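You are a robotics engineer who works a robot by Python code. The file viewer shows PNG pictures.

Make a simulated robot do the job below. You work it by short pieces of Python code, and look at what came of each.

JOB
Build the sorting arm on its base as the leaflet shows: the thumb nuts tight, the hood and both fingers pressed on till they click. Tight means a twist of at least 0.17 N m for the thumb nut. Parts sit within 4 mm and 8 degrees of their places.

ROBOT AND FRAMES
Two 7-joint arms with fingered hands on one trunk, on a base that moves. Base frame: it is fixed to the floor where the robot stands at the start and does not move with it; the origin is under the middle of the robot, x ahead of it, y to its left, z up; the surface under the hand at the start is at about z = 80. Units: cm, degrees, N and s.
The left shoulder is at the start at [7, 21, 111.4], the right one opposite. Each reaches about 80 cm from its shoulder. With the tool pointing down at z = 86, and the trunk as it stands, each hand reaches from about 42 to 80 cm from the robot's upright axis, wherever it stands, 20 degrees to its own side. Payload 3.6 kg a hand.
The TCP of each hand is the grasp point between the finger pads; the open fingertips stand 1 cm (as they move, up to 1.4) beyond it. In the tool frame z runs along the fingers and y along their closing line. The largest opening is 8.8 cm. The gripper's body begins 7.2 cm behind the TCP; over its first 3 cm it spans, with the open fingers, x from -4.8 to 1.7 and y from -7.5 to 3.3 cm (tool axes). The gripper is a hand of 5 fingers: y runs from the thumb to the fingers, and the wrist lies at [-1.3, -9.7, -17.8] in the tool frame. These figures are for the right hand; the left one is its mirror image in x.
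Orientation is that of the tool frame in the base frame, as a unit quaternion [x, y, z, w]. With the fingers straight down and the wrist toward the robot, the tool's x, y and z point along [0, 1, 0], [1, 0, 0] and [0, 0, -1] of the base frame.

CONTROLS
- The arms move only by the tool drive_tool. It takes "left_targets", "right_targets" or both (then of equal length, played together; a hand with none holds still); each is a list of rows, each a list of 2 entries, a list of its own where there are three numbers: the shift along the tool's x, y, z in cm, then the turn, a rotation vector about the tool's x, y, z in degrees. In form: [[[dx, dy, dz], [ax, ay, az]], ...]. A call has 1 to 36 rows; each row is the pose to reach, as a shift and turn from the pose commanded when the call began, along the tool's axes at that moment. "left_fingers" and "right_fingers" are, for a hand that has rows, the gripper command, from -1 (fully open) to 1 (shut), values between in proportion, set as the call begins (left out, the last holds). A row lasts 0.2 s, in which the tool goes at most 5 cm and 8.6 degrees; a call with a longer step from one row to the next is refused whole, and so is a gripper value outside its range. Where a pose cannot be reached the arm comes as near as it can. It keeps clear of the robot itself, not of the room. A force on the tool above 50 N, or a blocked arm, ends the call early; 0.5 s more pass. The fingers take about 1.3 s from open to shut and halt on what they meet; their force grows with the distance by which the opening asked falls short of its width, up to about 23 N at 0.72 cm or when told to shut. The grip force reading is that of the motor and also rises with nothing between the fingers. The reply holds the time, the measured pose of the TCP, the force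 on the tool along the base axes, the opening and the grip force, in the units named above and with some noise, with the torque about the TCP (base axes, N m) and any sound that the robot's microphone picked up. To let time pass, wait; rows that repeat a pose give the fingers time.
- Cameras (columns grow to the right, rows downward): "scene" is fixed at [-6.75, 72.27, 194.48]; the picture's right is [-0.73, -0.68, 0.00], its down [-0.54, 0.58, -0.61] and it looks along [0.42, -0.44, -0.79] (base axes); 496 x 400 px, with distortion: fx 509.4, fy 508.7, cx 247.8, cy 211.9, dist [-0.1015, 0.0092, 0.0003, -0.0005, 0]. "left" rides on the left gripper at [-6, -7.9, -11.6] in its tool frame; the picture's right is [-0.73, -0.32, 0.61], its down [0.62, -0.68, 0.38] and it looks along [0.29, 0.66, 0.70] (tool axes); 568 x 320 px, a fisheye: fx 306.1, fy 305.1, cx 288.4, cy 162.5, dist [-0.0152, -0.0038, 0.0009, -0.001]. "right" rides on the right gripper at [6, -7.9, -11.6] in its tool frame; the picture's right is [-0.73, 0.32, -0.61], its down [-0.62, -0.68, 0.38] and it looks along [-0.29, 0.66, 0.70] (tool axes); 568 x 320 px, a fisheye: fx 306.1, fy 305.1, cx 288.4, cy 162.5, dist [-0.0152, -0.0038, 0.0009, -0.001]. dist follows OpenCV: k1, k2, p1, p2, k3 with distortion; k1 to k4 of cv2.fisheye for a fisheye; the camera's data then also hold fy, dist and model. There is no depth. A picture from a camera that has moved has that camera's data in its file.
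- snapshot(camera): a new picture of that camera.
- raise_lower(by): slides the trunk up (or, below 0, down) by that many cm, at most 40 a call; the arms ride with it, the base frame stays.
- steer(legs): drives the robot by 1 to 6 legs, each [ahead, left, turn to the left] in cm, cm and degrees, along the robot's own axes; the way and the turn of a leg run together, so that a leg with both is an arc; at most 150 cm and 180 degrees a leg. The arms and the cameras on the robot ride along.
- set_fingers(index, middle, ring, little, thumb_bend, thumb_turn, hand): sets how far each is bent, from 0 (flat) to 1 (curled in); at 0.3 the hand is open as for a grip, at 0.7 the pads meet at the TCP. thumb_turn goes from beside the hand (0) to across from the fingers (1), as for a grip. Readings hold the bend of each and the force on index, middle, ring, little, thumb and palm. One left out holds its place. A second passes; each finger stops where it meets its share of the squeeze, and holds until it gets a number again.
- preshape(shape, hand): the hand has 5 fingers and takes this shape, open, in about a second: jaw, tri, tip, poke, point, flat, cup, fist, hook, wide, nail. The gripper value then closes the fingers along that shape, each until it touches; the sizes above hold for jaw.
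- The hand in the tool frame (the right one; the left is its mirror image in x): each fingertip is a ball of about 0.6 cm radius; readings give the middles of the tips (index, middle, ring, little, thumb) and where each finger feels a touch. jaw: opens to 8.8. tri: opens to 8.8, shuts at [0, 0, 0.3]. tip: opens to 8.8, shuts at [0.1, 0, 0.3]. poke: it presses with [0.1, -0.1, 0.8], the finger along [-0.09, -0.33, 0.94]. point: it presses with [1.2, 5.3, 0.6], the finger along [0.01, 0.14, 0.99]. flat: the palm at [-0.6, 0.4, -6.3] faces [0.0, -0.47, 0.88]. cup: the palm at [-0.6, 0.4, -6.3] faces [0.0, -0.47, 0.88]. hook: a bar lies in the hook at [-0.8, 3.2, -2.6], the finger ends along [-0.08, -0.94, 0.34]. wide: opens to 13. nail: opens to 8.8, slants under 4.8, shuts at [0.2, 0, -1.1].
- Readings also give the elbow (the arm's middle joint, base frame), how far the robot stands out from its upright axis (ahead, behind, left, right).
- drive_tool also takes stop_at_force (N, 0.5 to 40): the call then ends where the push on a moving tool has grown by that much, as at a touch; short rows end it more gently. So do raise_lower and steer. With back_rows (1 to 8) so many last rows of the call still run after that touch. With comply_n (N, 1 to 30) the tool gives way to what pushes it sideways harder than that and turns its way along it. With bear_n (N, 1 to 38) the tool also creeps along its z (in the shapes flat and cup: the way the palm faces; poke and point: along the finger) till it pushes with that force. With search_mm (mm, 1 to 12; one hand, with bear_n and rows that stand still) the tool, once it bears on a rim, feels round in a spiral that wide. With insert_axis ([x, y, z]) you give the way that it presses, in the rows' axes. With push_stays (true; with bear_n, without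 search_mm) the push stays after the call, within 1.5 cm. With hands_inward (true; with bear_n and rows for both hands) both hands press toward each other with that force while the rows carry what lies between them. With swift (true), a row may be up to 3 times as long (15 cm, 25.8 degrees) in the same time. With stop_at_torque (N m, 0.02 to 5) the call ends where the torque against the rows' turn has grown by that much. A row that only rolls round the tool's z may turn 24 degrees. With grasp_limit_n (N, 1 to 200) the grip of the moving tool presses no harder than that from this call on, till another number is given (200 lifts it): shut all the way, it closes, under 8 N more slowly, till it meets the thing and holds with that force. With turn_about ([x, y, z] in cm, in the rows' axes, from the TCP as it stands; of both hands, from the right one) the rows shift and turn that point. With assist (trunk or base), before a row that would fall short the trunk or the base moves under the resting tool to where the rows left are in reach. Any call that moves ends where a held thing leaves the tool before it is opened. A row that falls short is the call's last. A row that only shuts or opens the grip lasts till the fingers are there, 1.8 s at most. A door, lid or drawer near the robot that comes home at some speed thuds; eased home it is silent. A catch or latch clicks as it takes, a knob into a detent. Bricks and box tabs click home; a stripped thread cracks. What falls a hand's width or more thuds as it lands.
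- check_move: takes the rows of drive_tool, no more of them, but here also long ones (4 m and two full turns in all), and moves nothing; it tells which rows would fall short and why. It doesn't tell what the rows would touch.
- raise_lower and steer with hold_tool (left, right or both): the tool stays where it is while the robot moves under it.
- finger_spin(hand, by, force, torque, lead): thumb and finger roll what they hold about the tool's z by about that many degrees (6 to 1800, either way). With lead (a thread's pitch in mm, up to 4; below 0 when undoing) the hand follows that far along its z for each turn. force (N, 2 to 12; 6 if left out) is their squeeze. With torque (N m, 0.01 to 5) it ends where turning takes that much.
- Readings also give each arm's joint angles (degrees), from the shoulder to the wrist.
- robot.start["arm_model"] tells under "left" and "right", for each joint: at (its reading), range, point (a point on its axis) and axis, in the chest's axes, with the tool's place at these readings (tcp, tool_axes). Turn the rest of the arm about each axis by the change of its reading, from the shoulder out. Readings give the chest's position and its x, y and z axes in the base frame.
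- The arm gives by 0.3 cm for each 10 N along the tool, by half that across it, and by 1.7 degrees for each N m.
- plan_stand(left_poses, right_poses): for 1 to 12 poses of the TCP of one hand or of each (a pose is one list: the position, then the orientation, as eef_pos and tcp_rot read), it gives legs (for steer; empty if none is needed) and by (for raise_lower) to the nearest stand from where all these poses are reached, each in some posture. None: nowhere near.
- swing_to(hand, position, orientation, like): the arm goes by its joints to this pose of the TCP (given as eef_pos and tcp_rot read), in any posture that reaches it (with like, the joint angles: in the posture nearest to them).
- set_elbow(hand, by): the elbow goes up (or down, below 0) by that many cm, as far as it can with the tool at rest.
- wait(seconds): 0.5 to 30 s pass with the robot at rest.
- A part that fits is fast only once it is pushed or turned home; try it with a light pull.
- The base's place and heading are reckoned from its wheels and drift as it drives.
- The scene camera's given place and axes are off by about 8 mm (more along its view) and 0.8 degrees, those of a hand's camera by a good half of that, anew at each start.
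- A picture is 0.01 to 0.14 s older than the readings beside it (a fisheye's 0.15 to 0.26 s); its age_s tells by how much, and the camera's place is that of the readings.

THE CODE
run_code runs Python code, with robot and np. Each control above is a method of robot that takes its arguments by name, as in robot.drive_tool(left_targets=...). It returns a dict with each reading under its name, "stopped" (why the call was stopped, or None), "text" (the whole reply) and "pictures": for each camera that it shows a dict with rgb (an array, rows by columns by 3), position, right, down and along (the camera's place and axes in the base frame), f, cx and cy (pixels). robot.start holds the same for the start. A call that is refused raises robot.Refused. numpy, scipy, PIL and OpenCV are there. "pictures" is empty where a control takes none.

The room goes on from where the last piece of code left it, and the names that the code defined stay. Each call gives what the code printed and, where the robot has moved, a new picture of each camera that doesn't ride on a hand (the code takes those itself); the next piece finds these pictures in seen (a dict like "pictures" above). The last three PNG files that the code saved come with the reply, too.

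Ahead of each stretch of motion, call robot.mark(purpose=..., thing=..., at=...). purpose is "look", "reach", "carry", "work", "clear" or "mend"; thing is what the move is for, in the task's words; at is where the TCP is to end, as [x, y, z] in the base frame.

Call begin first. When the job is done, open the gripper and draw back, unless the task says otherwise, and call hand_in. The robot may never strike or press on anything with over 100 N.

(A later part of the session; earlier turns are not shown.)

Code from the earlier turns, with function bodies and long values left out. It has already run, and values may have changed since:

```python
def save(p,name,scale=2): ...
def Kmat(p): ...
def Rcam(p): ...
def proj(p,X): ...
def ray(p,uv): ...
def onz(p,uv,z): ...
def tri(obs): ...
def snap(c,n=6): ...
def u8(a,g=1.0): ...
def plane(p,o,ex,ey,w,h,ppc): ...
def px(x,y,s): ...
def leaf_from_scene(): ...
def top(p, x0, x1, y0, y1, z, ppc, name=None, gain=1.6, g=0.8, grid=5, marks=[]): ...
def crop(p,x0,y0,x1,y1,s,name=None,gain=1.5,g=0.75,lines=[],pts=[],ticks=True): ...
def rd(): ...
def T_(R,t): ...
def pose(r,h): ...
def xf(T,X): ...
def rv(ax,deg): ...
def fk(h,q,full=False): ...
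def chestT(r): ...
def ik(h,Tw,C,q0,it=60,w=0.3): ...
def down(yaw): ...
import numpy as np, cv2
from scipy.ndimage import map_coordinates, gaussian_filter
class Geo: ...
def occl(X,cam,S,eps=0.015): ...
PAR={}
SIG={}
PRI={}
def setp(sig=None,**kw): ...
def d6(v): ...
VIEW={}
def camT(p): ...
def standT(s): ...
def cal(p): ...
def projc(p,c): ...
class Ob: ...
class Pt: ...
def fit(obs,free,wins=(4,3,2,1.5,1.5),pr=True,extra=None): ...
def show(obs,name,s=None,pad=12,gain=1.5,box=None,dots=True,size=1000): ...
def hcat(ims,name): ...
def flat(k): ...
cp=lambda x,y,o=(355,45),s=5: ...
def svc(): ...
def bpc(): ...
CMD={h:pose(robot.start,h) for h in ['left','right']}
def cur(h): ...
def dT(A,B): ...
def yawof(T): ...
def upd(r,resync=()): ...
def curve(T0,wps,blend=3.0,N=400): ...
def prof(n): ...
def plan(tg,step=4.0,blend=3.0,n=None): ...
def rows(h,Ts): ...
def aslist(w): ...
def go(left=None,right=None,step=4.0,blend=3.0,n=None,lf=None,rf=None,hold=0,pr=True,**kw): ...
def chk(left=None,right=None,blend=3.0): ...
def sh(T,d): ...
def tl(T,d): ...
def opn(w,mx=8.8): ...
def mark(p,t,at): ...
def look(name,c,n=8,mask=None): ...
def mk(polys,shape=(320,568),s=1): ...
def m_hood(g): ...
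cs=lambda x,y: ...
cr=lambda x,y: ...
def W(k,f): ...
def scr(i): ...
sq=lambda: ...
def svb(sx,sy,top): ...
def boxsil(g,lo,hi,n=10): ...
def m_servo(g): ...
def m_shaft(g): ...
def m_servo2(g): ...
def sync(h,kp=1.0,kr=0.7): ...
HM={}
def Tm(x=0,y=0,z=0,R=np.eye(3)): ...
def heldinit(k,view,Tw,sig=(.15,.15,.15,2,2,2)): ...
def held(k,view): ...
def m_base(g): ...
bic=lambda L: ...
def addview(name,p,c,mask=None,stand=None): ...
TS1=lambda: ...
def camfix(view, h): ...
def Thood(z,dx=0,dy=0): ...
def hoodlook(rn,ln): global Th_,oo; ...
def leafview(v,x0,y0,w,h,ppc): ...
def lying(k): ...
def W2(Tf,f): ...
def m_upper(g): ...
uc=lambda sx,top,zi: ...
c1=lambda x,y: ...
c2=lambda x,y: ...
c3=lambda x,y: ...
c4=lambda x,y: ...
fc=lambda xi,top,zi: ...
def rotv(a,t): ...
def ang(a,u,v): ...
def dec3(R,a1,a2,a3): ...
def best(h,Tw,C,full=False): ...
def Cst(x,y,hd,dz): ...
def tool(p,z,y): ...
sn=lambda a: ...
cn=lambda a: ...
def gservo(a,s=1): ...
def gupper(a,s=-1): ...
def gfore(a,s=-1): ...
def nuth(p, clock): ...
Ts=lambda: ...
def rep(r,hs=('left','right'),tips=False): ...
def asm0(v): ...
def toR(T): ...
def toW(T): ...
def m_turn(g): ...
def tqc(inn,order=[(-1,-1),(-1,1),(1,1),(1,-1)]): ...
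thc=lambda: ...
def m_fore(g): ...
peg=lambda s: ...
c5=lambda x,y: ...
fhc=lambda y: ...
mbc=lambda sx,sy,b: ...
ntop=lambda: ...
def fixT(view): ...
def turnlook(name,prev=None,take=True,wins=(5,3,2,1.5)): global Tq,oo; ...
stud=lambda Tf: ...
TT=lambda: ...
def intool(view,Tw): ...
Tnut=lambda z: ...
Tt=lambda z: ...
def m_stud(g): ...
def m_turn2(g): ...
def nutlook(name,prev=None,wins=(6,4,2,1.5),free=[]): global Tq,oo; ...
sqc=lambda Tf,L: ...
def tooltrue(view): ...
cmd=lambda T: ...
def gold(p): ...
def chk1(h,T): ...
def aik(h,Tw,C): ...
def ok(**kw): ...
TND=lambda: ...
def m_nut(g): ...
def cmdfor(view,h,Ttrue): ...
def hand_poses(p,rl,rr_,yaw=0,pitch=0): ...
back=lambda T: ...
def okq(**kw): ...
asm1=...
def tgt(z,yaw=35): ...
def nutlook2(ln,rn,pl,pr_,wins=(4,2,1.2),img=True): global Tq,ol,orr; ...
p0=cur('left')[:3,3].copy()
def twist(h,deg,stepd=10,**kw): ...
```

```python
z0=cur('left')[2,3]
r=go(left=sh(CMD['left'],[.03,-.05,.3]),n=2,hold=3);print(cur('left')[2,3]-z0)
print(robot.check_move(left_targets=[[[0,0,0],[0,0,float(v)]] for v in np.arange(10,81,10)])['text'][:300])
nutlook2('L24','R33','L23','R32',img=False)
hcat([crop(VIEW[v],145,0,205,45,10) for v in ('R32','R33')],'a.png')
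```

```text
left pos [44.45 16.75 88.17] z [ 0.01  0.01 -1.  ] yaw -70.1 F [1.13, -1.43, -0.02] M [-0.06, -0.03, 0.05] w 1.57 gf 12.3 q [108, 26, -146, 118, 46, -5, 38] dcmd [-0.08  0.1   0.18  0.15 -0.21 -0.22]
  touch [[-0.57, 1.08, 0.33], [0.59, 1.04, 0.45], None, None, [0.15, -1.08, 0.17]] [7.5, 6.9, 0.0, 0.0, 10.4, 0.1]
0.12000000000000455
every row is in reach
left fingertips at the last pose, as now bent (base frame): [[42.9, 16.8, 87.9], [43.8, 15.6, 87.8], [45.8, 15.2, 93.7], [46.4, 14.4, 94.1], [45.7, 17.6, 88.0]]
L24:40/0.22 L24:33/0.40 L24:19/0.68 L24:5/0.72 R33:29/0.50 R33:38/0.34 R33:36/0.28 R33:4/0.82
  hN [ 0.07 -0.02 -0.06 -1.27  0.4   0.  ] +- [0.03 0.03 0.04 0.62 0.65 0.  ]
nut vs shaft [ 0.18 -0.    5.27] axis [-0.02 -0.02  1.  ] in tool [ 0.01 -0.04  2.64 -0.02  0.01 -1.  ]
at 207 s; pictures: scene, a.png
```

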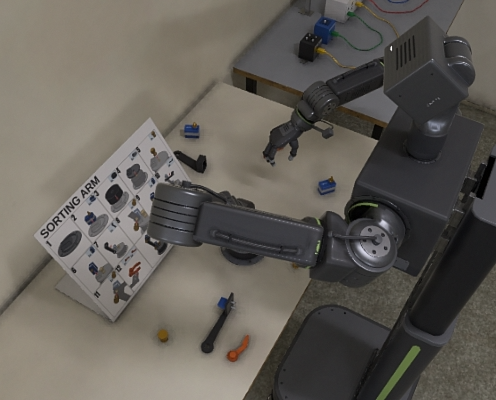

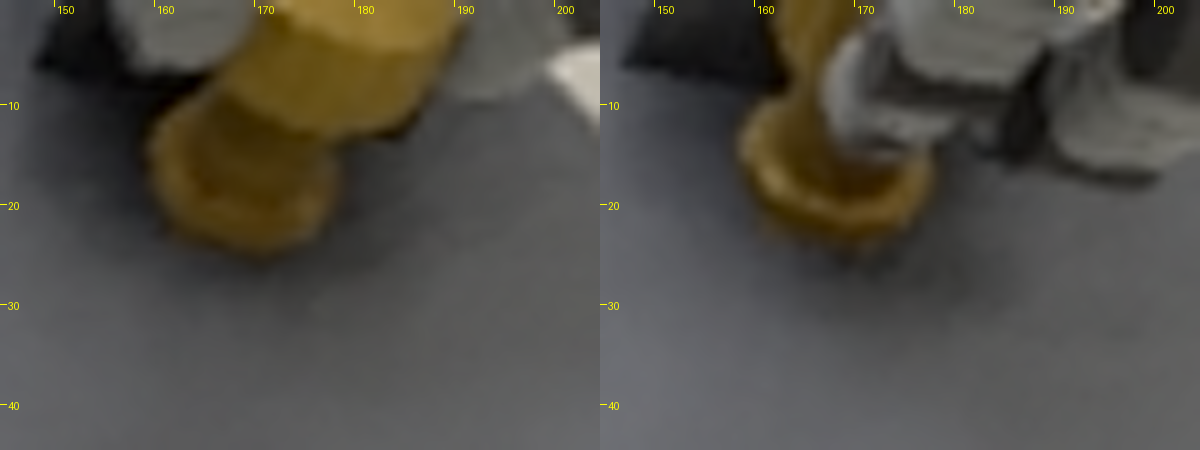

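```python
r=go(left=CMD['left'],n=5,bear_n=5)
r=twist('left',70,stepd=7,bear_n=5,stop_at_torque=0.2)
R34=look('R34','right',mask=HM['right'],n=4)
hcat([crop(VIEW[v],145,0,205,45,10) for v in ('R32','R34')],'a.png')
```

```text
left pos [44.56 16.77 88.  ] z [ 0.01  0.01 -1.  ] yaw -70.0 F [1.88, -1.65, 2.66] M [-0.1, -0.06, 0.07] w 1.56 gf 17.8 q [108, 27, -146, 118, 46, -5, 38] dcmd [ 0.03  0.12  0.35  0.02 -0.11 -0.34]
  touch [[-0.61, 1.1, 0.32], [0.49, 1.02, 0.49], None, None, [0.09, -1.08, 0.27]] [9.5, 11.4, 0.1, 0.1, 16.1, 0.0]
left pos [44.58 16.77 87.98] z [ 0.01  0.   -1.  ] yaw -71.5 F [1.4, -2.0, 5.2] M [-0.08, -0.01, 0.02] w 1.56 gf 18.1 q [109, 26, -147, 117, 46, -3, 38] dcmd [  0.01  -0.02   0.02  -0.28   0.   -68.49]
  touch [[-0.59, 1.1, 0.33], [0.49, 0.98, 0.62], None, None, [0.04, -1.14, 0.16]] [9.5, 11.4, 0.0, 0.0, 16.7, 0.0]
  extra {'left hand out of reach, approached as far as the arm can': 'row 1 (row 1: joint 3 at its end (1 is at the shoulder); short by 0.0 cm and 6.0 degrees)'}
  moved in tool [ 0.02  0.01  0.02 -0.22 -0.15  1.51] Mz -0.020798547368505258
at 209 s; pictures: scene, a.png
```

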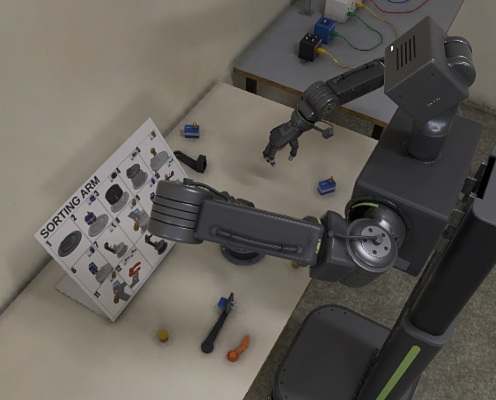

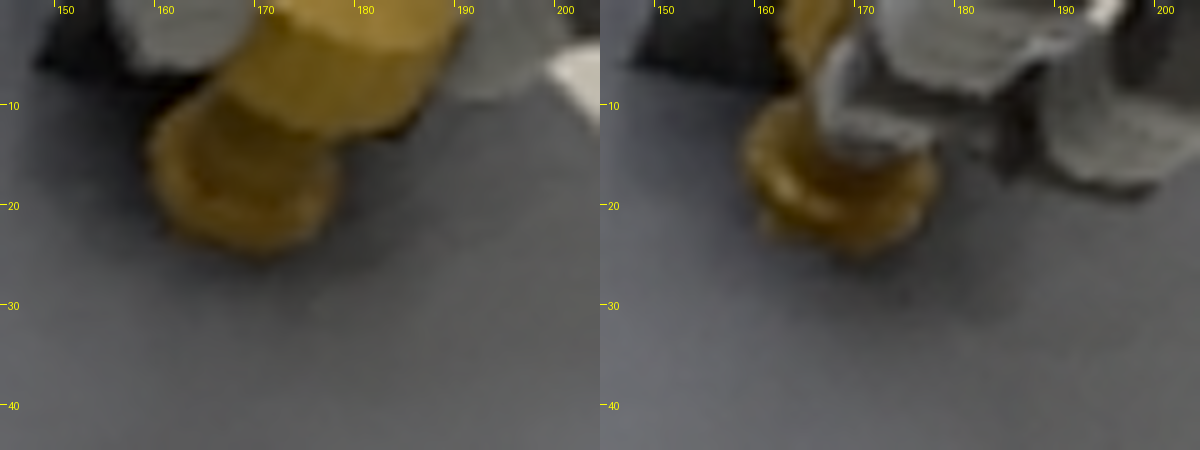

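```python
r=twist('left',72,stepd=8,stop_at_torque=0.2)
R35=look('R35','right',mask=HM['right'],n=4)
print([ (k,v) for k,v in r.items() if 'joints allow' in k],r['left_elbow'])
hcat([crop(VIEW[v],145,0,205,45,10) for v in ('R34','R35')],'a.png')
```

```text
left pos [44.57 16.81 87.85] z [ 0.01  0.01 -1.  ] yaw -143.1 F [2.2, -4.1, 2.8] M [0.0, -0.02, -0.02] w 1.66 gf 18.1 q [88, 24, -115, 92, 126, -67, -104] dcmd [-0.04 -0.01  0.13 -0.1  -0.27 -0.39]
  touch [[-0.48, 1.12, 0.34], [0.62, 0.93, 0.41], None, None, [-0.04, -1.13, 0.2]] [11.1, 14.0, 0.1, 0.0, 17.4, 0.0]
  moved in tool [ 0.   -0.04  0.13  0.08 -0.29 71.61] Mz 0.019874107134828265
[("left joints allow a turn about the tool's z of", [110.0, -60.0])] [35.69, 41.69, 118.66]
at 212 s; pictures: scene, a.png
```

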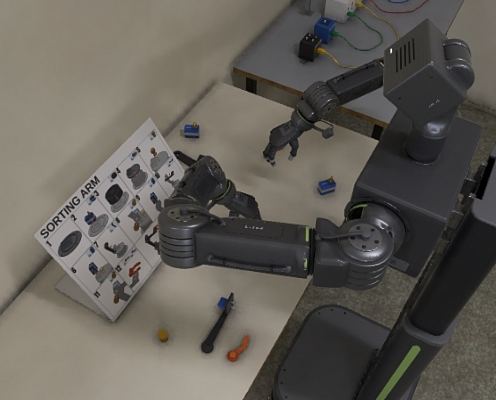

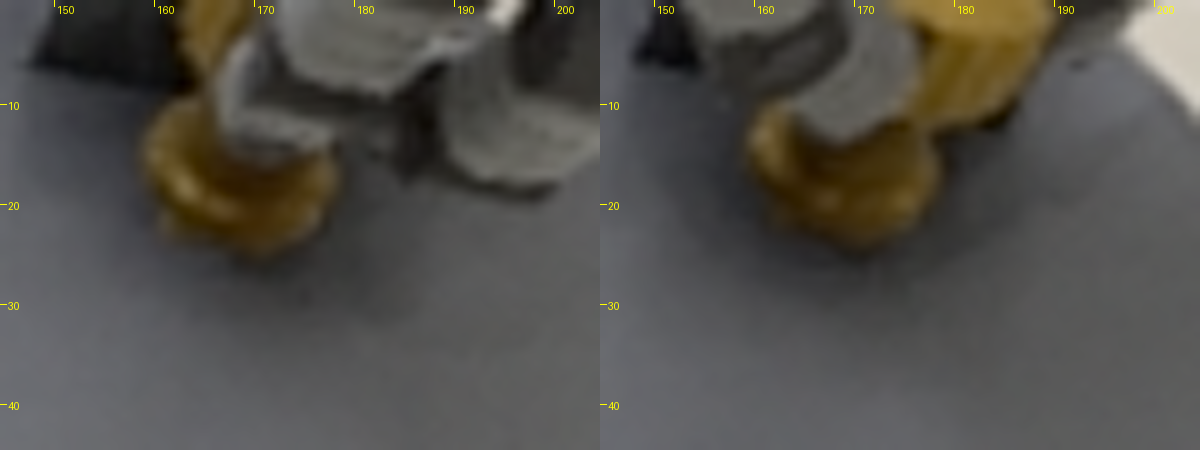

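```python
z0=cur('left')[2,3]
r=go(left=sh(CMD['left'],[.05,-.1,.4]),n=2,hold=3);print(cur('left')[2,3]-z0)
R36=look('R36','right',mask=HM['right'],n=4)
hcat([crop(VIEW[v],145,0,205,45,10) for v in ('R35','R36')],'a.png')
```

```text
left pos [44.57 16.81 87.89] z [ 0.    0.01 -1.  ] yaw -143.2 F [2.04, -2.14, 0.01] M [-0.01, -0.03, 0.01] w 1.66 gf 17.9 q [88, 24, -115, 92, 126, -67, -103] dcmd [-0.11 -0.02  0.36  0.05 -0.15  0.15]
  touch [[-0.51, 1.09, 0.28], [0.34, 1.0, 0.49], None, None, [0.09, -1.16, 0.2]] [11.1, 15.8, 0.0, 0.1, 16.7, 0.0]
0.04000000000000625
at 213 s; pictures: scene, a.png
```

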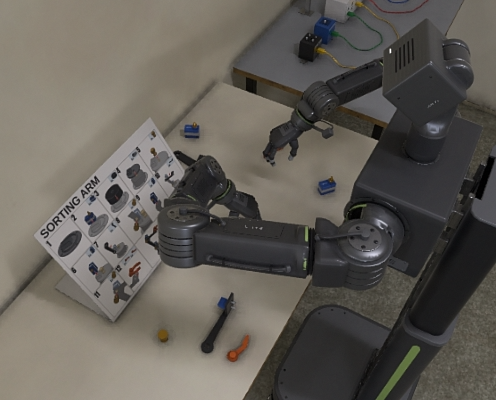

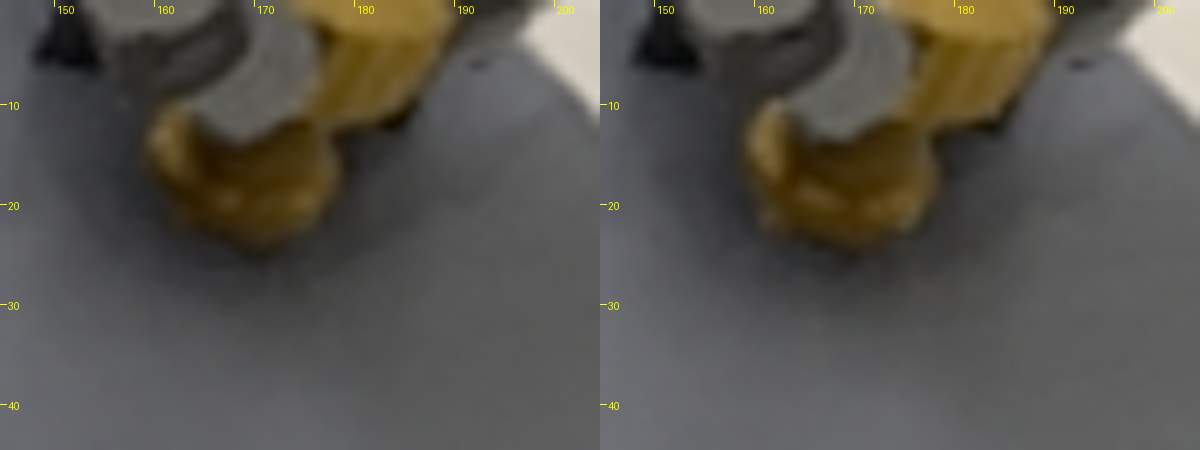

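```python
def stroke(h,back,fwd,push=.35,adv=.05,lift=.5,tq=.2,opening=3.8,center=(0,0,0),grip=20,stepd=12):
    k=h+'_targets';f=h+'_fingers'
    upd(robot.drive_tool(**{k:[[[0,0,0],[0,0,0]]],f:opn(opening)}))
    n=int(np.ceil(back/16));u=prof(n+3)
    rw=[[[center[0]*s,center[1]*s,center[2]*s-lift*min(1,3*np.sin(np.pi*s))],[0,0,float(-back*s)]] for s in u]
    r=upd(robot.drive_tool(**{k:rw}),[h])
    if r['stopped'] or any('out of reach' in x for x in r): rep(r,[h]);return r
    r=upd(robot.drive_tool(**{k:[[[0,0,0],[0,0,0]]],f:1.0},grasp_limit_n=grip),[h]);rep(r,[h])
    n=int(np.ceil(fwd/stepd));T0=cur(h)
    rw=[[[0,0,push],[0,0,0]]]+[[[0,0,push+adv*s],[0,0,float(fwd*s)]] for s in np.linspace(0,1,n+1)[1:]]
    r=upd(robot.drive_tool(**{k:rw},stop_at_torque=tq),[h]);rep(r,[h])
    print('  moved in tool',dT(T0,cur(h)),'Mz %.3f'%(np.array(r[h+'_torque'])@cur(h)[:3,2]),'Fz %.1f'%(np.array(r[h+'_force'])@cur(h)[:3,2]));return r
print(robot.check_move(left_targets=[[[0,0,0],[0,0,float(v)]] for v in list(np.arange(-10,-151,-10))+list(np.arange(-140,1,10))])['text'].split('\n')[0])
r=stroke('left',150,150,lift=.4,center=(0,0,-.1))
R37=look('R37','right',mask=HM['right'],n=4)
hcat([crop(VIEW[v],145,0,205,45,10) for v in ('R35','R37')],'a.png')
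```

```text
every row is in reach
Traceback (most recent call last):
  File "code86", line 15, in <module>
    r=stroke('left',150,150,lift=.4,center=(0,0,-.1))
  File "code86", line 7, in stroke
    r=upd(robot.drive_tool(**{k:rw}),[h])
          ~~~~~~~~~~~~~~~~^^^^^^^^^^
Refused: row 2 steps farther than a row can; nothing moved
at 215 s; pictures: scene
```

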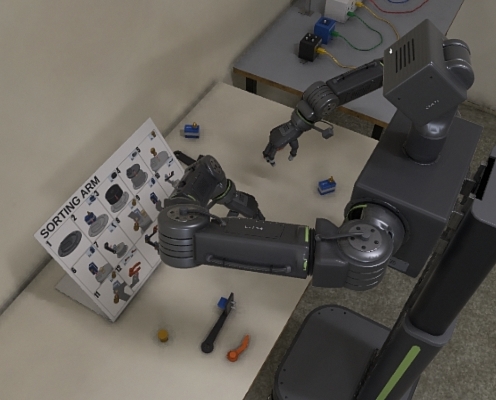

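```python
def stroke(h,back,fwd,push=.35,lift=.4,tq=.2,opening=3.8,center=(0,0,0),grip=20,stepd=12,isopen=False):
    k=h+'_targets';f=h+'_fingers';c=[float(v) for v in center];up_=[c[0],c[1],c[2]-lift]
    if not isopen: upd(robot.drive_tool(**{k:[[[0,0,0],[0,0,0]]],f:opn(opening)}))
    n=int(np.ceil(back/16))+2
    rw=[[up_,[0,0,0]]]+[[up_,[0,0,float(-back*s)]] for s in prof(n)]+[[c,[0,0,-back]]]
    r=upd(robot.drive_tool(**{k:rw}),[h])
    if r['stopped'] or any('out of reach' in x for x in r): rep(r,[h]);return r
    r=upd(robot.drive_tool(**{k:[[[0,0,0],[0,0,0]]],f:1.0},grasp_limit_n=grip),[h]);rep(r,[h])
    n=int(np.ceil(fwd/stepd));T0=cur(h)
    rw=[[[0,0,push],[0,0,0]]]+[[[0,0,push],[0,0,float(fwd*s)]] for s in np.linspace(0,1,n+1)[1:]]
    r=upd(robot.drive_tool(**{k:rw},stop_at_torque=tq),[h]);rep(r,[h])
    print('  moved in tool',dT(T0,cur(h)),'Mz %.3f'%(np.array(r[h+'_torque'])@cur(h)[:3,2]),'Fz %.1f'%(np.array(r[h+'_force'])@cur(h)[:3,2]));return r
r=stroke('left',150,150,center=(0,0,-.1),isopen=True)
R37=look('R37','right',mask=HM['right'],n=4)
hcat([crop(VIEW[v],145,0,205,45,10) for v in ('R35','R37')],'a.png')
```

```text
left pos [44.45 16.81 88.25] z [ 0.01  0.01 -1.  ] yaw 6.3 F [0.26, 0.02, 0.04] M [0.0, -0.01, 0.0] w 1.78 gf 13.8 q [88, 28, -122, 131, 28, -80, 114] dcmd [ 0. -0.  0. -0.  0.  0.]
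  touch [[-0.55, 1.06, 0.37], [0.5, 1.11, 0.36], None, None, [0.01, -1.15, 0.14]] [5.9, 6.5, 0.1, 0.0, 12.4, 0.0]
left pos [44.56 16.84 88.18] z [ 0.01  0.   -1.  ] yaw -71.1 F [1.4, -0.3, 4.4] M [-0.06, 0.01, 0.01] w 1.73 gf 20.3 q [109, 26, -146, 118, 60, -4, 24] dcmd [ 0. -0.  0.  0. -0.  0.]
  touch [[-0.55, 1.03, 0.25], [0.63, 1.13, 0.53], None, None, [0.17, -1.12, 0.3]] [9.7, 10.2, 0.0, 0.0, 18.8, 0.0]
  extra {'left hand out of reach, approached as far as the arm can': 'row 8 (row 8: joint 3 at its end (1 is at the shoulder); short by 0.0 cm and 3.0 degrees)'}
  moved in tool [ 0.02  0.11  0.07 -0.27 -0.28 77.44] Mz -0.010 Fz -4.4
at 223 s; pictures: scene, a.png
```

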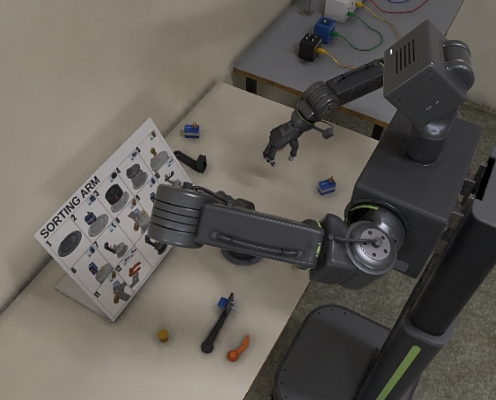

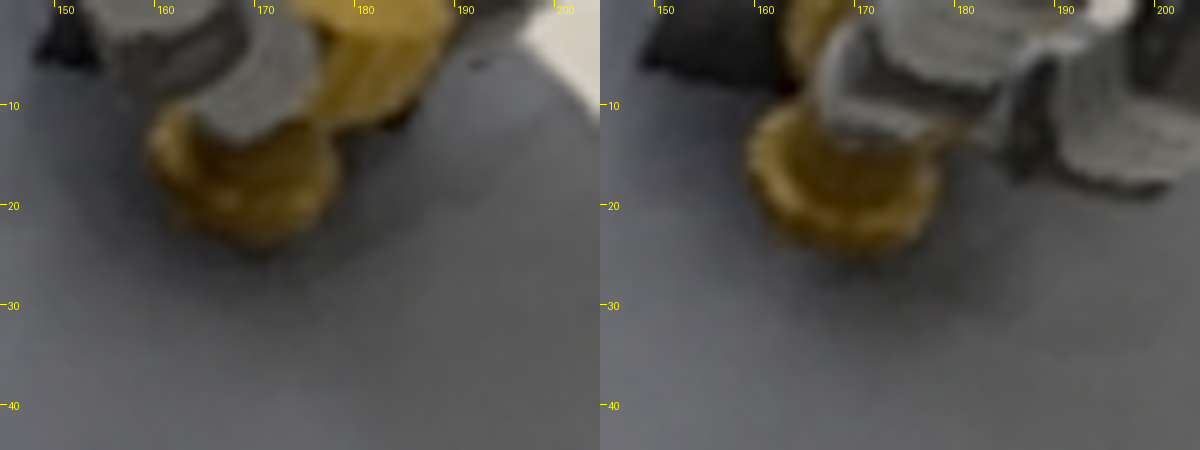

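```python
r=twist('left',80,stepd=8,stop_at_torque=0.2)
R38=look('R38','right',mask=HM['right'],n=4)
hcat([crop(VIEW[v],145,0,205,45,10) for v in ('R35','R38')],'a.png')
```

```text
left pos [44.55 16.59 88.25] z [ 0.01  0.   -1.  ] yaw -151.2 F [1.4, -1.4, 4.4] M [-0.09, 0.01, 0.03] w 1.66 gf 20.4 q [88, 22, -114, 91, 126, -72, -109] dcmd [ 0.21  0.13 -0.07 -0.06  0.03  0.07]
  touch [[-0.55, 1.14, 0.26], [0.62, 0.97, 0.51], None, None, [0.12, -1.07, 0.27]] [9.9, 11.5, 0.0, 0.0, 18.1, 0.0]
  moved in tool [-0.09  0.23 -0.07 -0.07 -0.02 80.07] Mz -0.030643233058280817
at 226 s; pictures: scene, a.png
```

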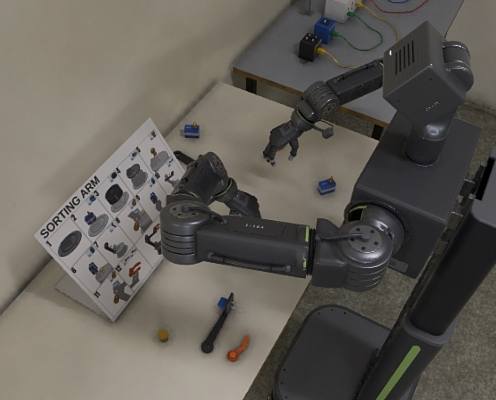

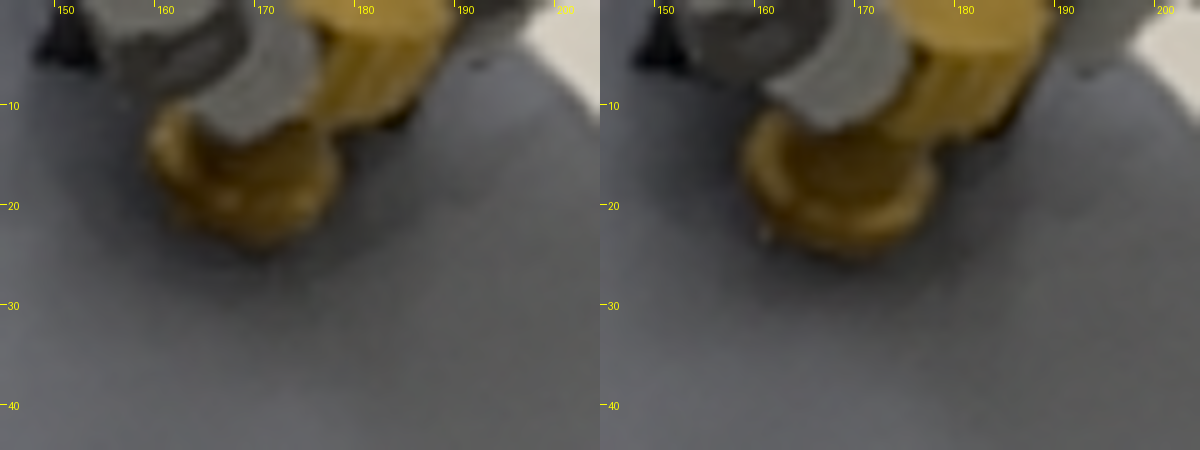

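```python
r=stroke('left',155,155,center=(0,0,0),stepd=8,push=.3,tq=.2)
R39=look('R39','right',mask=HM['right'],n=4)
hcat([crop(VIEW[v],145,0,205,45,10) for v in ('R38','R39')],'a.png')
```

```text
left pos [44.43 16.82 87.99] z [ 0.01  0.01 -1.  ] yaw 3.5 F [0.11, -0.13, 0.11] M [0.0, 0.03, 0.02] w 1.77 gf 13.9 q [82, 31, -117, 131, 26, -80, 106] dcmd [ 0.  0.  0. -0. -0.  0.]
  touch [[-0.57, 1.16, 0.3], [0.59, 1.03, 0.22], None, None, [-0.02, -1.12, 0.2]] [5.1, 5.9, 0.1, 0.1, 11.8, 0.1]
left pos [44.52 16.77 87.96] z [ 0.01  0.   -1.  ] yaw -151.0 F [0.7, -0.9, 3.8] M [-0.02, 0.02, -0.01] w 1.52 gf 20.0 q [86, 23, -113, 91, 124, -73, -108] dcmd [-0.  0.  0. -0. -0.  0.]
  touch [[-0.63, 1.06, 0.24], [0.59, 1.04, 0.31], None, None, [0.05, -1.08, 0.26]] [8.6, 12.1, 0.1, 0.0, 18.9, 0.0]
  moved in tool [ -0.06   0.09   0.03  -0.37  -0.23 154.51] Mz 0.010 Fz -3.8
at 238 s; pictures: scene, a.png
```

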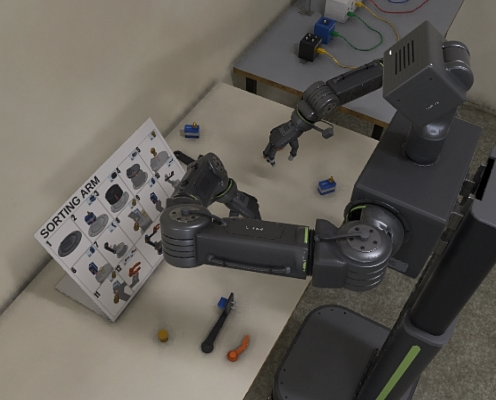

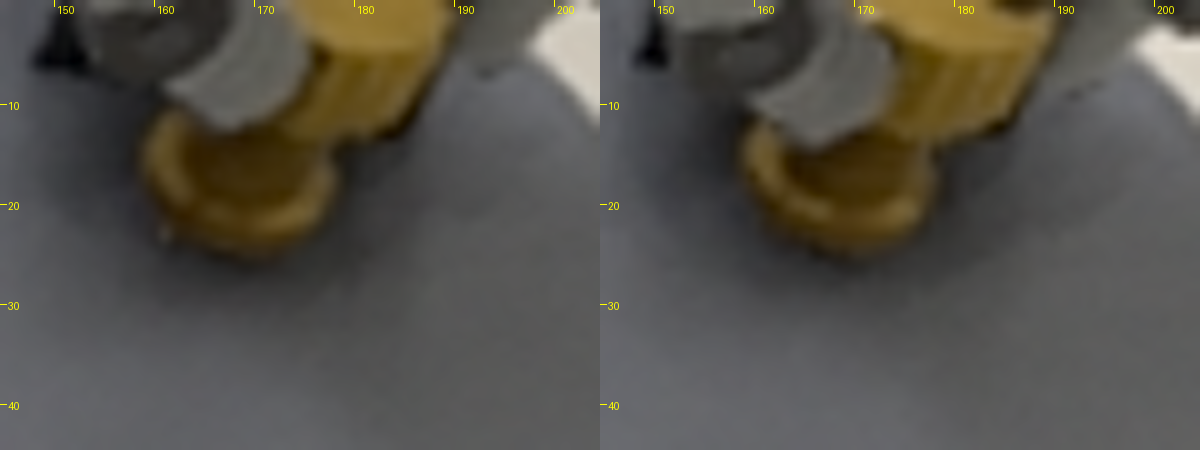

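```python
L25=look('L25','left',mask=HM['left2']);SIG['v_L25']*=1.5
setp([.5],nz=[5.2]);TNs=lambda:Tnut(PAR['nz'][0])
def m_flange(g):
    R,h0,h1,rs,rf,hf=PAR['nt'];g.cyl([0,0,0],R,h0,h1,n=30,ns=4,caps=(1,0));g.cyl([0,0,0],rf,0,hf,n=40,ns=0,caps=(1,0))
for v in ['R32','R35','R37','R38','R39']:
    VIEW[v]['mask']=HM['right']|mk([[(140,0),(176,0),(176,12),(172,16),(158,14),(140,14)]]);PAR['v_'+v]=PAR['v_R32'].copy();PAR['nz'][0]=5.15
    fit(asm1(v,[(m_nut,TNs)])[:2],['v_'+v],wins=(3,2,1.2),pr=False)
    o=Ob(v,m_flange,TNs);fit([o],['nz'],wins=(2.5,1.5,1.2),pr=False);print(v,PAR['nz'].round(3).tolist(),len(o.res()),np.abs(o.res()).mean())
ol=asm1('L25',[(m_nut,TNs)])[:2]+[Ob('L25',m_nut,TNs)]
fit(ol,['v_L25','nz'],wins=(6,4,2,1.2));print(PAR['tseat'],PAR['tt'])
hcat([show(ol,None,size=700),show(ol,None,box=(270,185,360,270),s=8,dots=False,gain=2)],'a.png')
```

```text
R32 [5.34] 31 0.15831108787817594
R35 [5.394] 29 0.3151805445621819
R37 [5.23] 29 0.3557483537165405
R38 [5.235] 28 0.336430594043659
R39 [5.23] 31 0.30411204013013066
L25:50/0.36 L25:12/0.68 L25:40/0.47
  nz [5.23] +- [0.04]
[0.  0.  4.2 0.  0.  0. ] [5.27 0.74 0.6 ]
at 238 s; pictures: a.png
```

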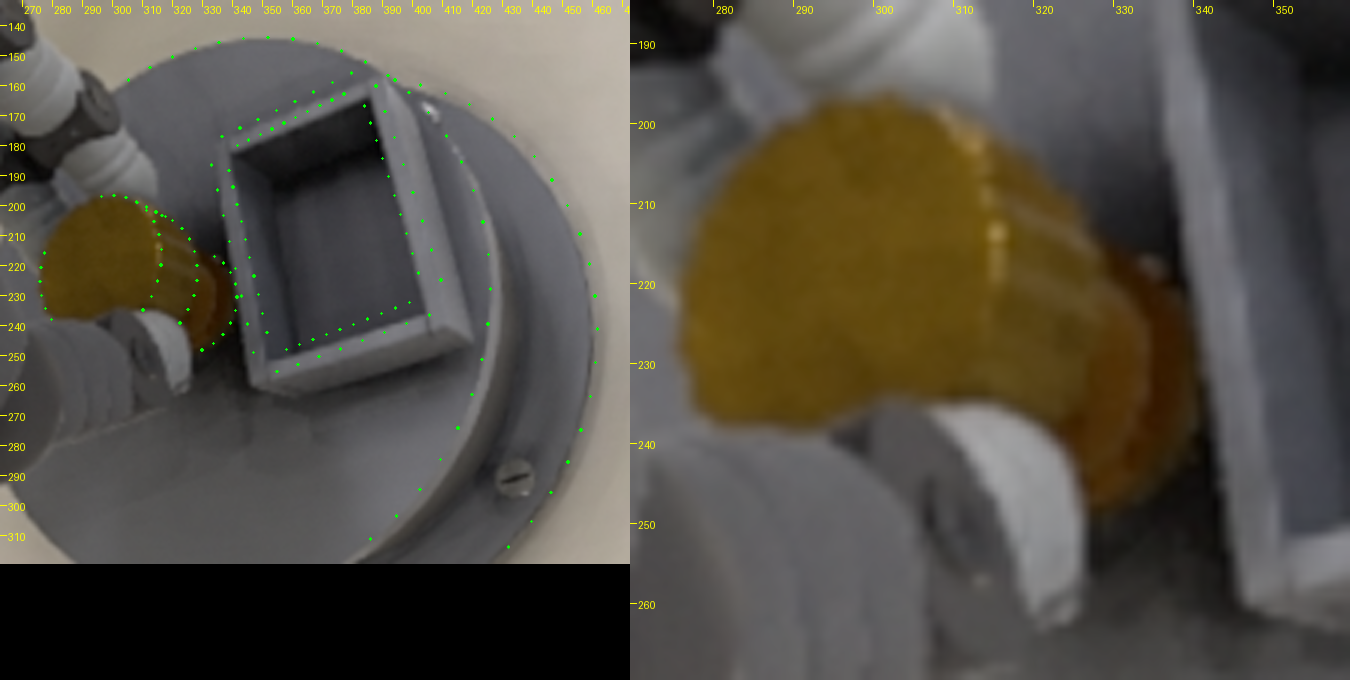

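```python
z0=cur('left')[2,3]
r=go(left=sh(CMD['left'],[0,0,.8]),n=4,hold=3,stop_at_force=8);print(cur('left')[2,3]-z0)
def nutz(v,prev='R32'):
    look(v,'right',mask=VIEW['R39']['mask'],n=8);PAR['v_'+v]=PAR['v_'+prev].copy()
    fit(asm1(v,[(m_nut,TNs)])[:2],['v_'+v],wins=(3,2,1.2),pr=False)
    o=Ob(v,m_flange,TNs);fit([o],['nz'],wins=(3,2,1.2),pr=False);print(v,'nut z',PAR['nz'].round(3).tolist(),len(o.res()),np.abs(o.res()).mean().round(2))
nutz('R40');hcat([crop(VIEW[v],145,0,205,45,10) for v in ('R39','R40')],'a.png')
```

```text
STOPPED: stopped in row 5 (left hand): the force on the tool changed by as much as was asked; the commanded pose now lies on the row's line, as far along as the tool got
left pos [44.45 16.73 88.02] z [ 0.01  0.   -1.  ] yaw -151.1 F [-0.5, 0.1, 0.7] M [0.0, 0.04, 0.04] w 1.52 gf 20.2 q [90, 22, -117, 92, 128, -71, -110] dcmd [-0.    0.09  0.74  0.    0.    0.06]
  touch [[-0.64, 1.12, 0.3], [0.6, 0.91, 0.37], None, None, [-0.03, -1.15, 0.22]] [8.5, 10.5, 0.0, 0.1, 17.5, 0.0]
0.060000000000002274
R40 nut z [5.283] 30 0.36
at 240 s; pictures: scene, a.png
```

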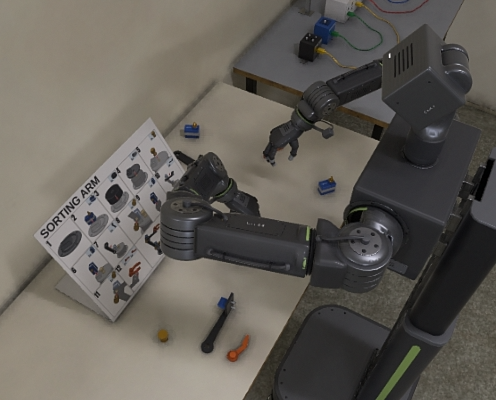

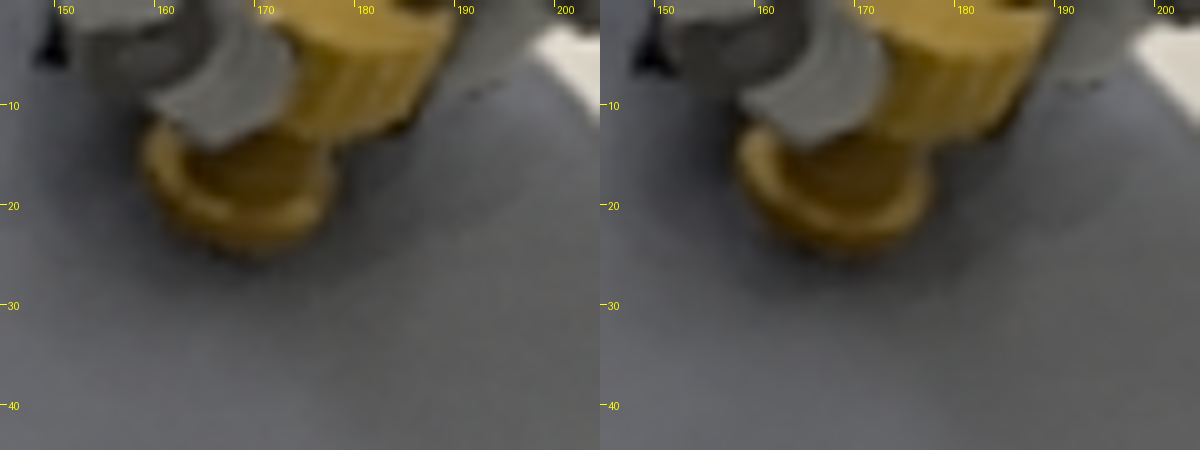

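```python
go(left=CMD['left'],n=1,lf=opn(3.8),pr=False)
p0=cur('left')[:3,3].copy()
wl=[sh(CMD['left'],[0,0,3]),T_(down(-75),p0+[0,0,4]),T_(down(0),p0+[0,0,4])]
if ok(left=wl,blend=2):
    r=go(left=wl,blend=2,step=4.5)
    r=upd(robot.preshape(shape='tip',hand='left'));sync('left')
    L26=look('L26','left',mask=HM['left']);SIG['v_L26']*=1.5;PAR['nz'][0]=5.22
    ol=asm1('L26',[(m_nut,TNs)])[:2]+[Ob('L26',m_nut,TNs)];fit(ol,['v_L26'],wins=(6,4,2,1.2));fit(ol,['v_L26','nz','tseat'],wins=(2,1.2))
    show(ol,'a.png',size=800)
```

```text
left pos [44.32 16.76 92.04] z [ 0. -0. -1.] yaw 0.0 F [0.6, 1.0, 0.3] M [-0.04, -0.03, -0.02] w 3.81 gf 0.1 q [90, 34, -116, 136, 33, -77, 103] dcmd [ 0.   -0.13  0.01 -0.16 -0.16  0.  ]
L26:60/0.21 L26:19/0.56 L26:63/0.28
L26:59/0.17 L26:20/0.45 L26:64/0.31
  nz [5.26] +- [0.11]
  tseat [ 0.   -0.    4.27 -0.08 -0.02 -0.21] +- [0.01 0.02 0.11 0.27 0.26 0.56]
at 247 s; pictures: scene, a.png
```

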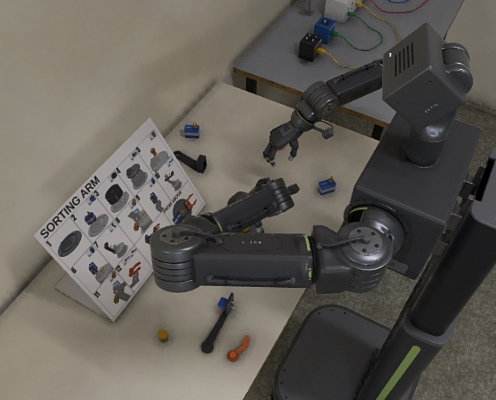

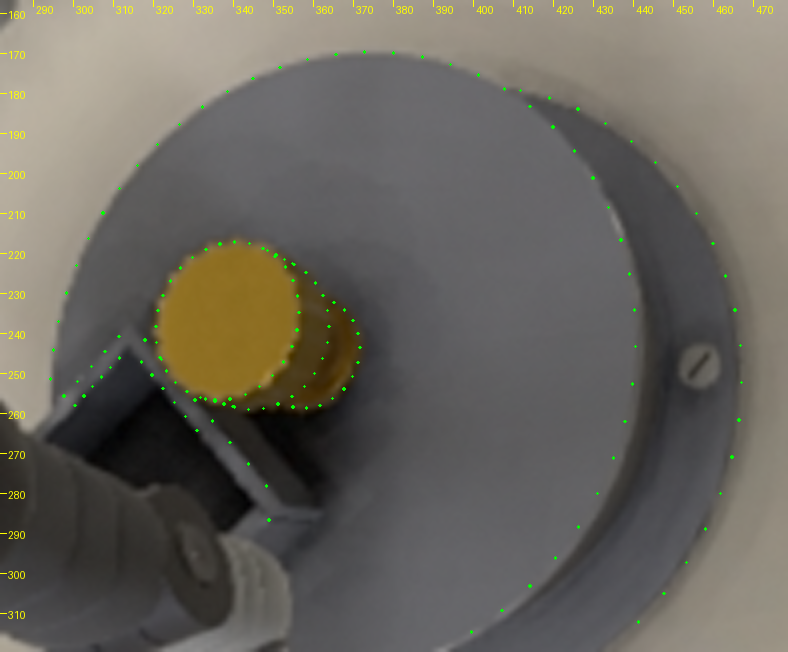

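```python
Tg=tl(T_(down(0),Tm(0,0,PAR['nz'][0]+2.6)[:3,3]),[.06,.1,0]);Tc=cmdfor('L26','left',Tg)
r=go(left=Tc,step=1.5,lf=opn(3.6),hold=1)
L27=look('L27','left',mask=HM['left']);SIG['v_L27']*=1.5;PAR['v_L27']=PAR['v_L26'].copy()
ol=asm1('L27',[(m_nut,TNs)])[:2]+[Ob('L27',m_nut,TNs)];fit(ol,['v_L27'],wins=(6,4,2,1.2));e=intool('L27',TNs())[:3,3];print('nut in tool',e)
d=e-np.array([-.06,-.1,2.6])
if np.abs(d).max()>.12: sync('left');r=go(left=tl(CMD['left'],d),n=2)
r=upd(robot.finger_spin(hand='left',by=720,lead=1.0,torque=0.23,force=8),['left']);rep(r,['left'],True);print(r['time'])
nutz('R41')
```

```text
left pos [44.53 16.83 88.26] z [-0.    0.01 -1.  ] yaw 0.3 F [-0.3, 0.0, 0.3] M [-0.02, 0.01, -0.01] w 3.46 gf 0.0 q [89, 31, -121, 133, 28, -76, 107] dcmd [-0.02  0.19 -0.05  0.19  0.25 -0.17]
L27:36/0.29 L27:13/0.68 L27:53/0.50
nut in tool [-0.13 -0.18  2.79]
left pos [44.55 16.69 87.97] z [-0.    0.01 -1.  ] yaw 0.3 F [-0.7, -0.2, -0.1] M [-0.01, 0.0, 0.01] w 3.42 gf 0.1 q [89, 31, -121, 133, 28, -76, 107] dcmd [-0.07  0.1   0.1  -0.02 -0.   -0.05]
STOPPED: the twist at the wrist rose to the torque asked for
left pos [44.27 17.06 87.89] z [ 0.    0.01 -1.  ] yaw 40.8 F [0.0, 0.3, 0.0] M [0.01, 0.01, 0.0] w 4.15 gf 0.1 q [105, 4, -134, 125, 58, -81, 156] dcmd [ 0.  0.  0.  0. -0.  0.]
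  tips [[0.0, 2.64, 0.27], [0.68, -0.27, -4.05], [2.07, -0.57, -4.6], [3.11, -0.7, -5.13], [0.06, -2.64, 0.21]]
  extra {'heard': 'pop', 'fingers rolled': 713.0, 'strokes': 21}
329.9
R41 nut z [5.038] 32 0.32
at 330 s; pictures: scene
```

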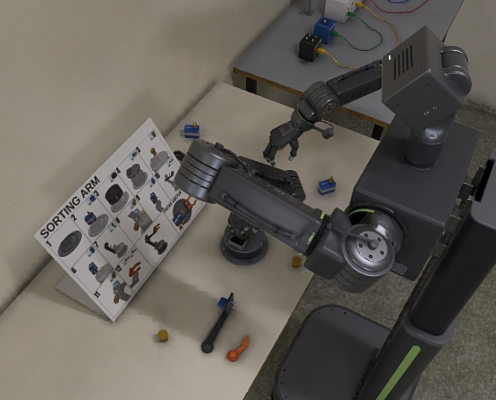

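```python
print(r['text'][-700:])
v='R41';oc=[(m_nut,TNs)]
SIG['hseat']=np.array([.3,.3,.3,2,2,1e-3]);PAR['hseat'][:]=0
for v in ('R30','R41'):
    VIEW[v]['mask']=HM['right'];SIG['tseat']=np.array([.05,.05,.3,1.5,1.5,3])
    oo=[Ob(v,m_turn,TT,occ=oc),Ob(v,m_base,flat('base'),occ=oc+[(m_turn,TT),(m_hood,Ts)]),Ob(v,m_hood,Ts,occ=oc+[(m_turn,TT)])]
    fit(oo,['v_'+v,'hseat','tseat'],wins=(2,1.2))
hcat([crop(VIEW[v],85,0,225,110,6,gain=2) for v in ('R30','R41')],'a.png')
L28=look('L28','left',mask=HM['left']);crop(L28,250,120,480,320,4,'b.png',gain=1.8)
```

```text
0
right_shape: tri
right_bend: [0.53, 0.52, 0.95, 0.96, 0.53, 1.0]
right_finger forces: [0.0, 0.1, 0.0, 0.0, 0.0, 0.0]
right_fingertips: [[0.69, 2.4, 0.33], [-0.75, 2.52, 0.39], [-2.1, -0.62, -4.61], [-3.18, -0.71, -5.11], [0.03, -2.64, 0.26]]
right_joint angles: [46.5, 69.4, -62.9, 134.7, 59.0, -54.1, 18.3]
right_elbow: [35.56, -40.59, 112.02]
trunk travel left (down, up): [-73.8, 20.2]
robot x, y, heading: [7.53, 3.18, 12.9]
stands out: [44.8, 26.7, 28.8, 55.9]
chest position: [8.05, 3.0, 120.17]
chest axes: [[0.9747, 0.2235, -0.0024], [-0.2235, 0.9747, 0.0013], [0.0026, -0.0007, 1.0]]
heard: pop
fingers rolled: 713.0
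strokes: 21
stopped: the twist at the wrist rose to the torque asked for
R30:63/0.09 R30:36/0.15 R30:33/0.13
  hseat [ 0.02 -0.07  0.04 -0.17  0.28  0.  ] +- [0.05 0.13 0.2  1.56 1.2  0.  ]
  tseat [ 0.    0.01  4.22 -0.06 -0.01  0.  ] +- [0.04 0.03 0.06 0.51 0.56 3.  ]
R41:55/0.10 R41:37/0.16 R41:35/0.20
  hseat [ 0.04 -0.04  0.05 -0.17  0.83  0.  ] +- [0.05 0.13 0.19 1.6  1.22 0.  ]
  tseat [ 0.01  0.01  4.29 -0.03 -0.03  0.  ] +- [0.04 0.03 0.07 0.53 0.61 3.  ]
at 330 s; pictures: a.png, b.png
```

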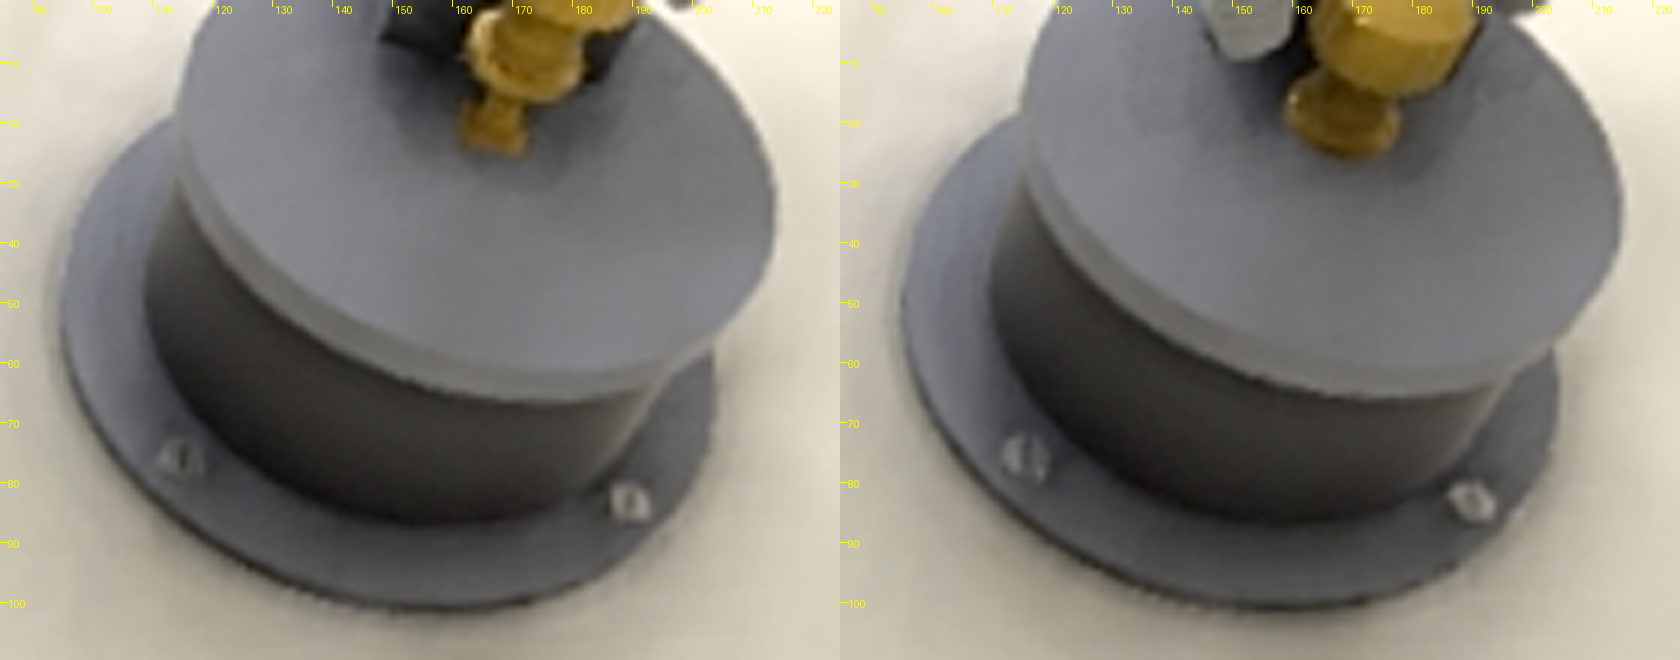

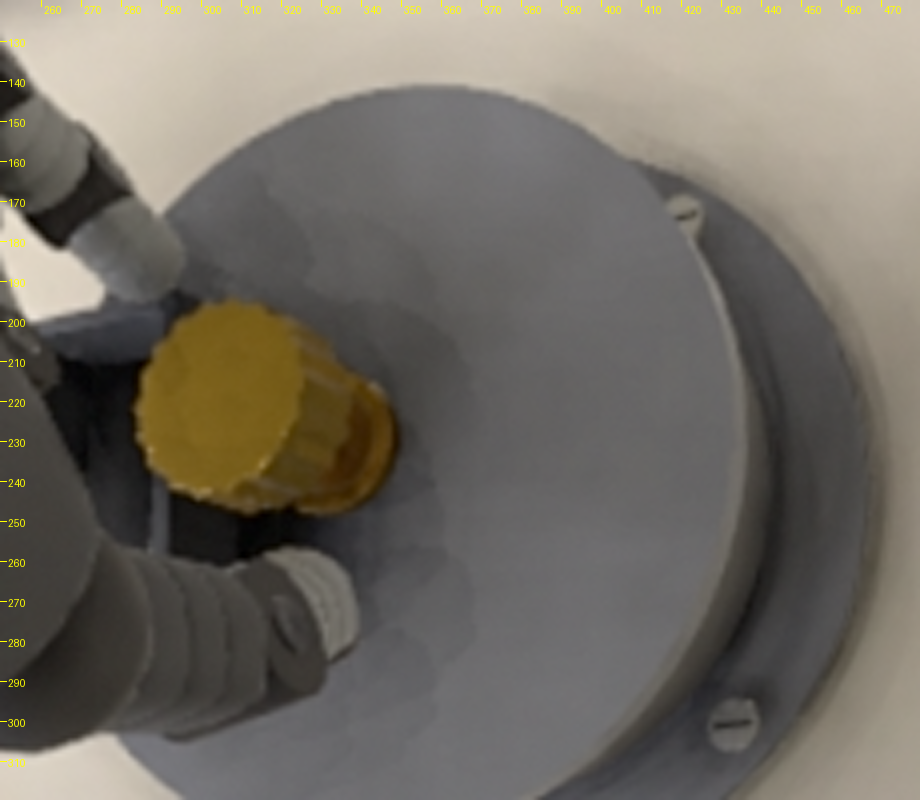

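```python
def edge_shift(va,vb,pts_,nrm_):
    out=[]
    for v in (va,vb):
        g=gaussian_filter(VIEW[v]['rgb'].mean(2),.6);st=np.arange(-3,3.01,.05);row=[]
        for p_,n_ in zip(pts_,nrm_):
            t=np.array([n_[1],-n_[0]]);pr=np.mean([map_coordinates(g,[p_[1]+st*n_[1]+o*t[1],p_[0]+st*n_[0]+o*t[0]],order=3) for o in (-1,0,1)],0);G=np.abs(np.gradient(pr));w=np.maximum(G-.6*G.max(),0);row.append((w*st).sum()/w.sum())
        out.append(row)
    return np.array(out[1])-np.array(out[0])
def ring(v,Tf,r,z,angs):
    p=cal(v);f=lambda rr:proj(p,xf(Tf,np.c_[rr*cn(angs),rr*sn(angs),np.full(len(angs),z)]));a=f(r);n=f(r+.05)-a;t=np.gradient(a,axis=0);n2=np.c_[t[:,1],-t[:,0]];n2*=np.sign((n2*n).sum(1))[:,None];return a,n2/np.linalg.norm(n2,axis=1)[:,None]
R41b=look('R41b','right',n=20)
angs=np.arange(-60,21,10.)
for a,b in (('R30','R39'),('R30','R41b'),('R39','R41b')):
    for nm,r_,z in (('base',6.49,.07),('hood bottom',4.89,.36),('disc bottom',5.27,4.22),('disc top',5.27,4.96)):
        d=edge_shift(a,b,*ring('R30',Tm(),r_,z,angs));print(a,b,nm,d.round(2),'median %.2f'%np.median(d))
```

```text
R30 R39 base [-0.59 -0.62 -0.49 -0.54 -0.44 -0.4  -0.16 -0.84 -0.46] median -0.49
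R30 R39 hood bottom [-0.26 -0.47 -0.72 -0.86 -1.09 -1.38 -0.98 -0.82 -0.69] median -0.82
R30 R39 disc bottom [-0.28 -0.29 -0.4  -0.5  -0.52 -0.77 -0.4  -0.68 -0.61] median -0.50
R30 R39 disc top [-0.14 -0.34 -0.35 -0.53 -0.38 -0.62 -0.61 -0.42  0.55] median -0.38
R30 R41b base [-0.66 -0.69 -0.49 -0.42 -0.34 -0.13 -0.13 -0.4  -0.06] median -0.40
R30 R41b hood bottom [-1.41 -1.3  -1.3  -0.63 -0.15 -0.83 -0.46 -0.08  0.37] median -0.63
R30 R41b disc bottom [-1.16 -1.06 -1.07 -1.01 -1.02 -0.99 -0.41 -0.65 -0.46] median -1.01
R30 R41b disc top [ 1.95 -0.95 -0.99 -1.09 -1.08 -1.11 -0.55 -0.29  2.81] median -0.95
R39 R41b base [-0.06 -0.07 -0.    0.13  0.1   0.27  0.03  0.44  0.4 ] median 0.10
R39 R41b hood bottom [-1.15 -0.83 -0.57  0.23  0.93  0.55  0.52  0.74  1.06] median 0.52
R39 R41b disc bottom [-0.87 -0.78 -0.67 -0.51 -0.5  -0.22 -0.01  0.03  0.15] median -0.50
R39 R41b disc top [ 2.09 -0.61 -0.64 -0.56 -0.71 -0.5   0.06  0.13  2.26] median -0.50
at 330 s; pictures: none, as the robot has not moved
```

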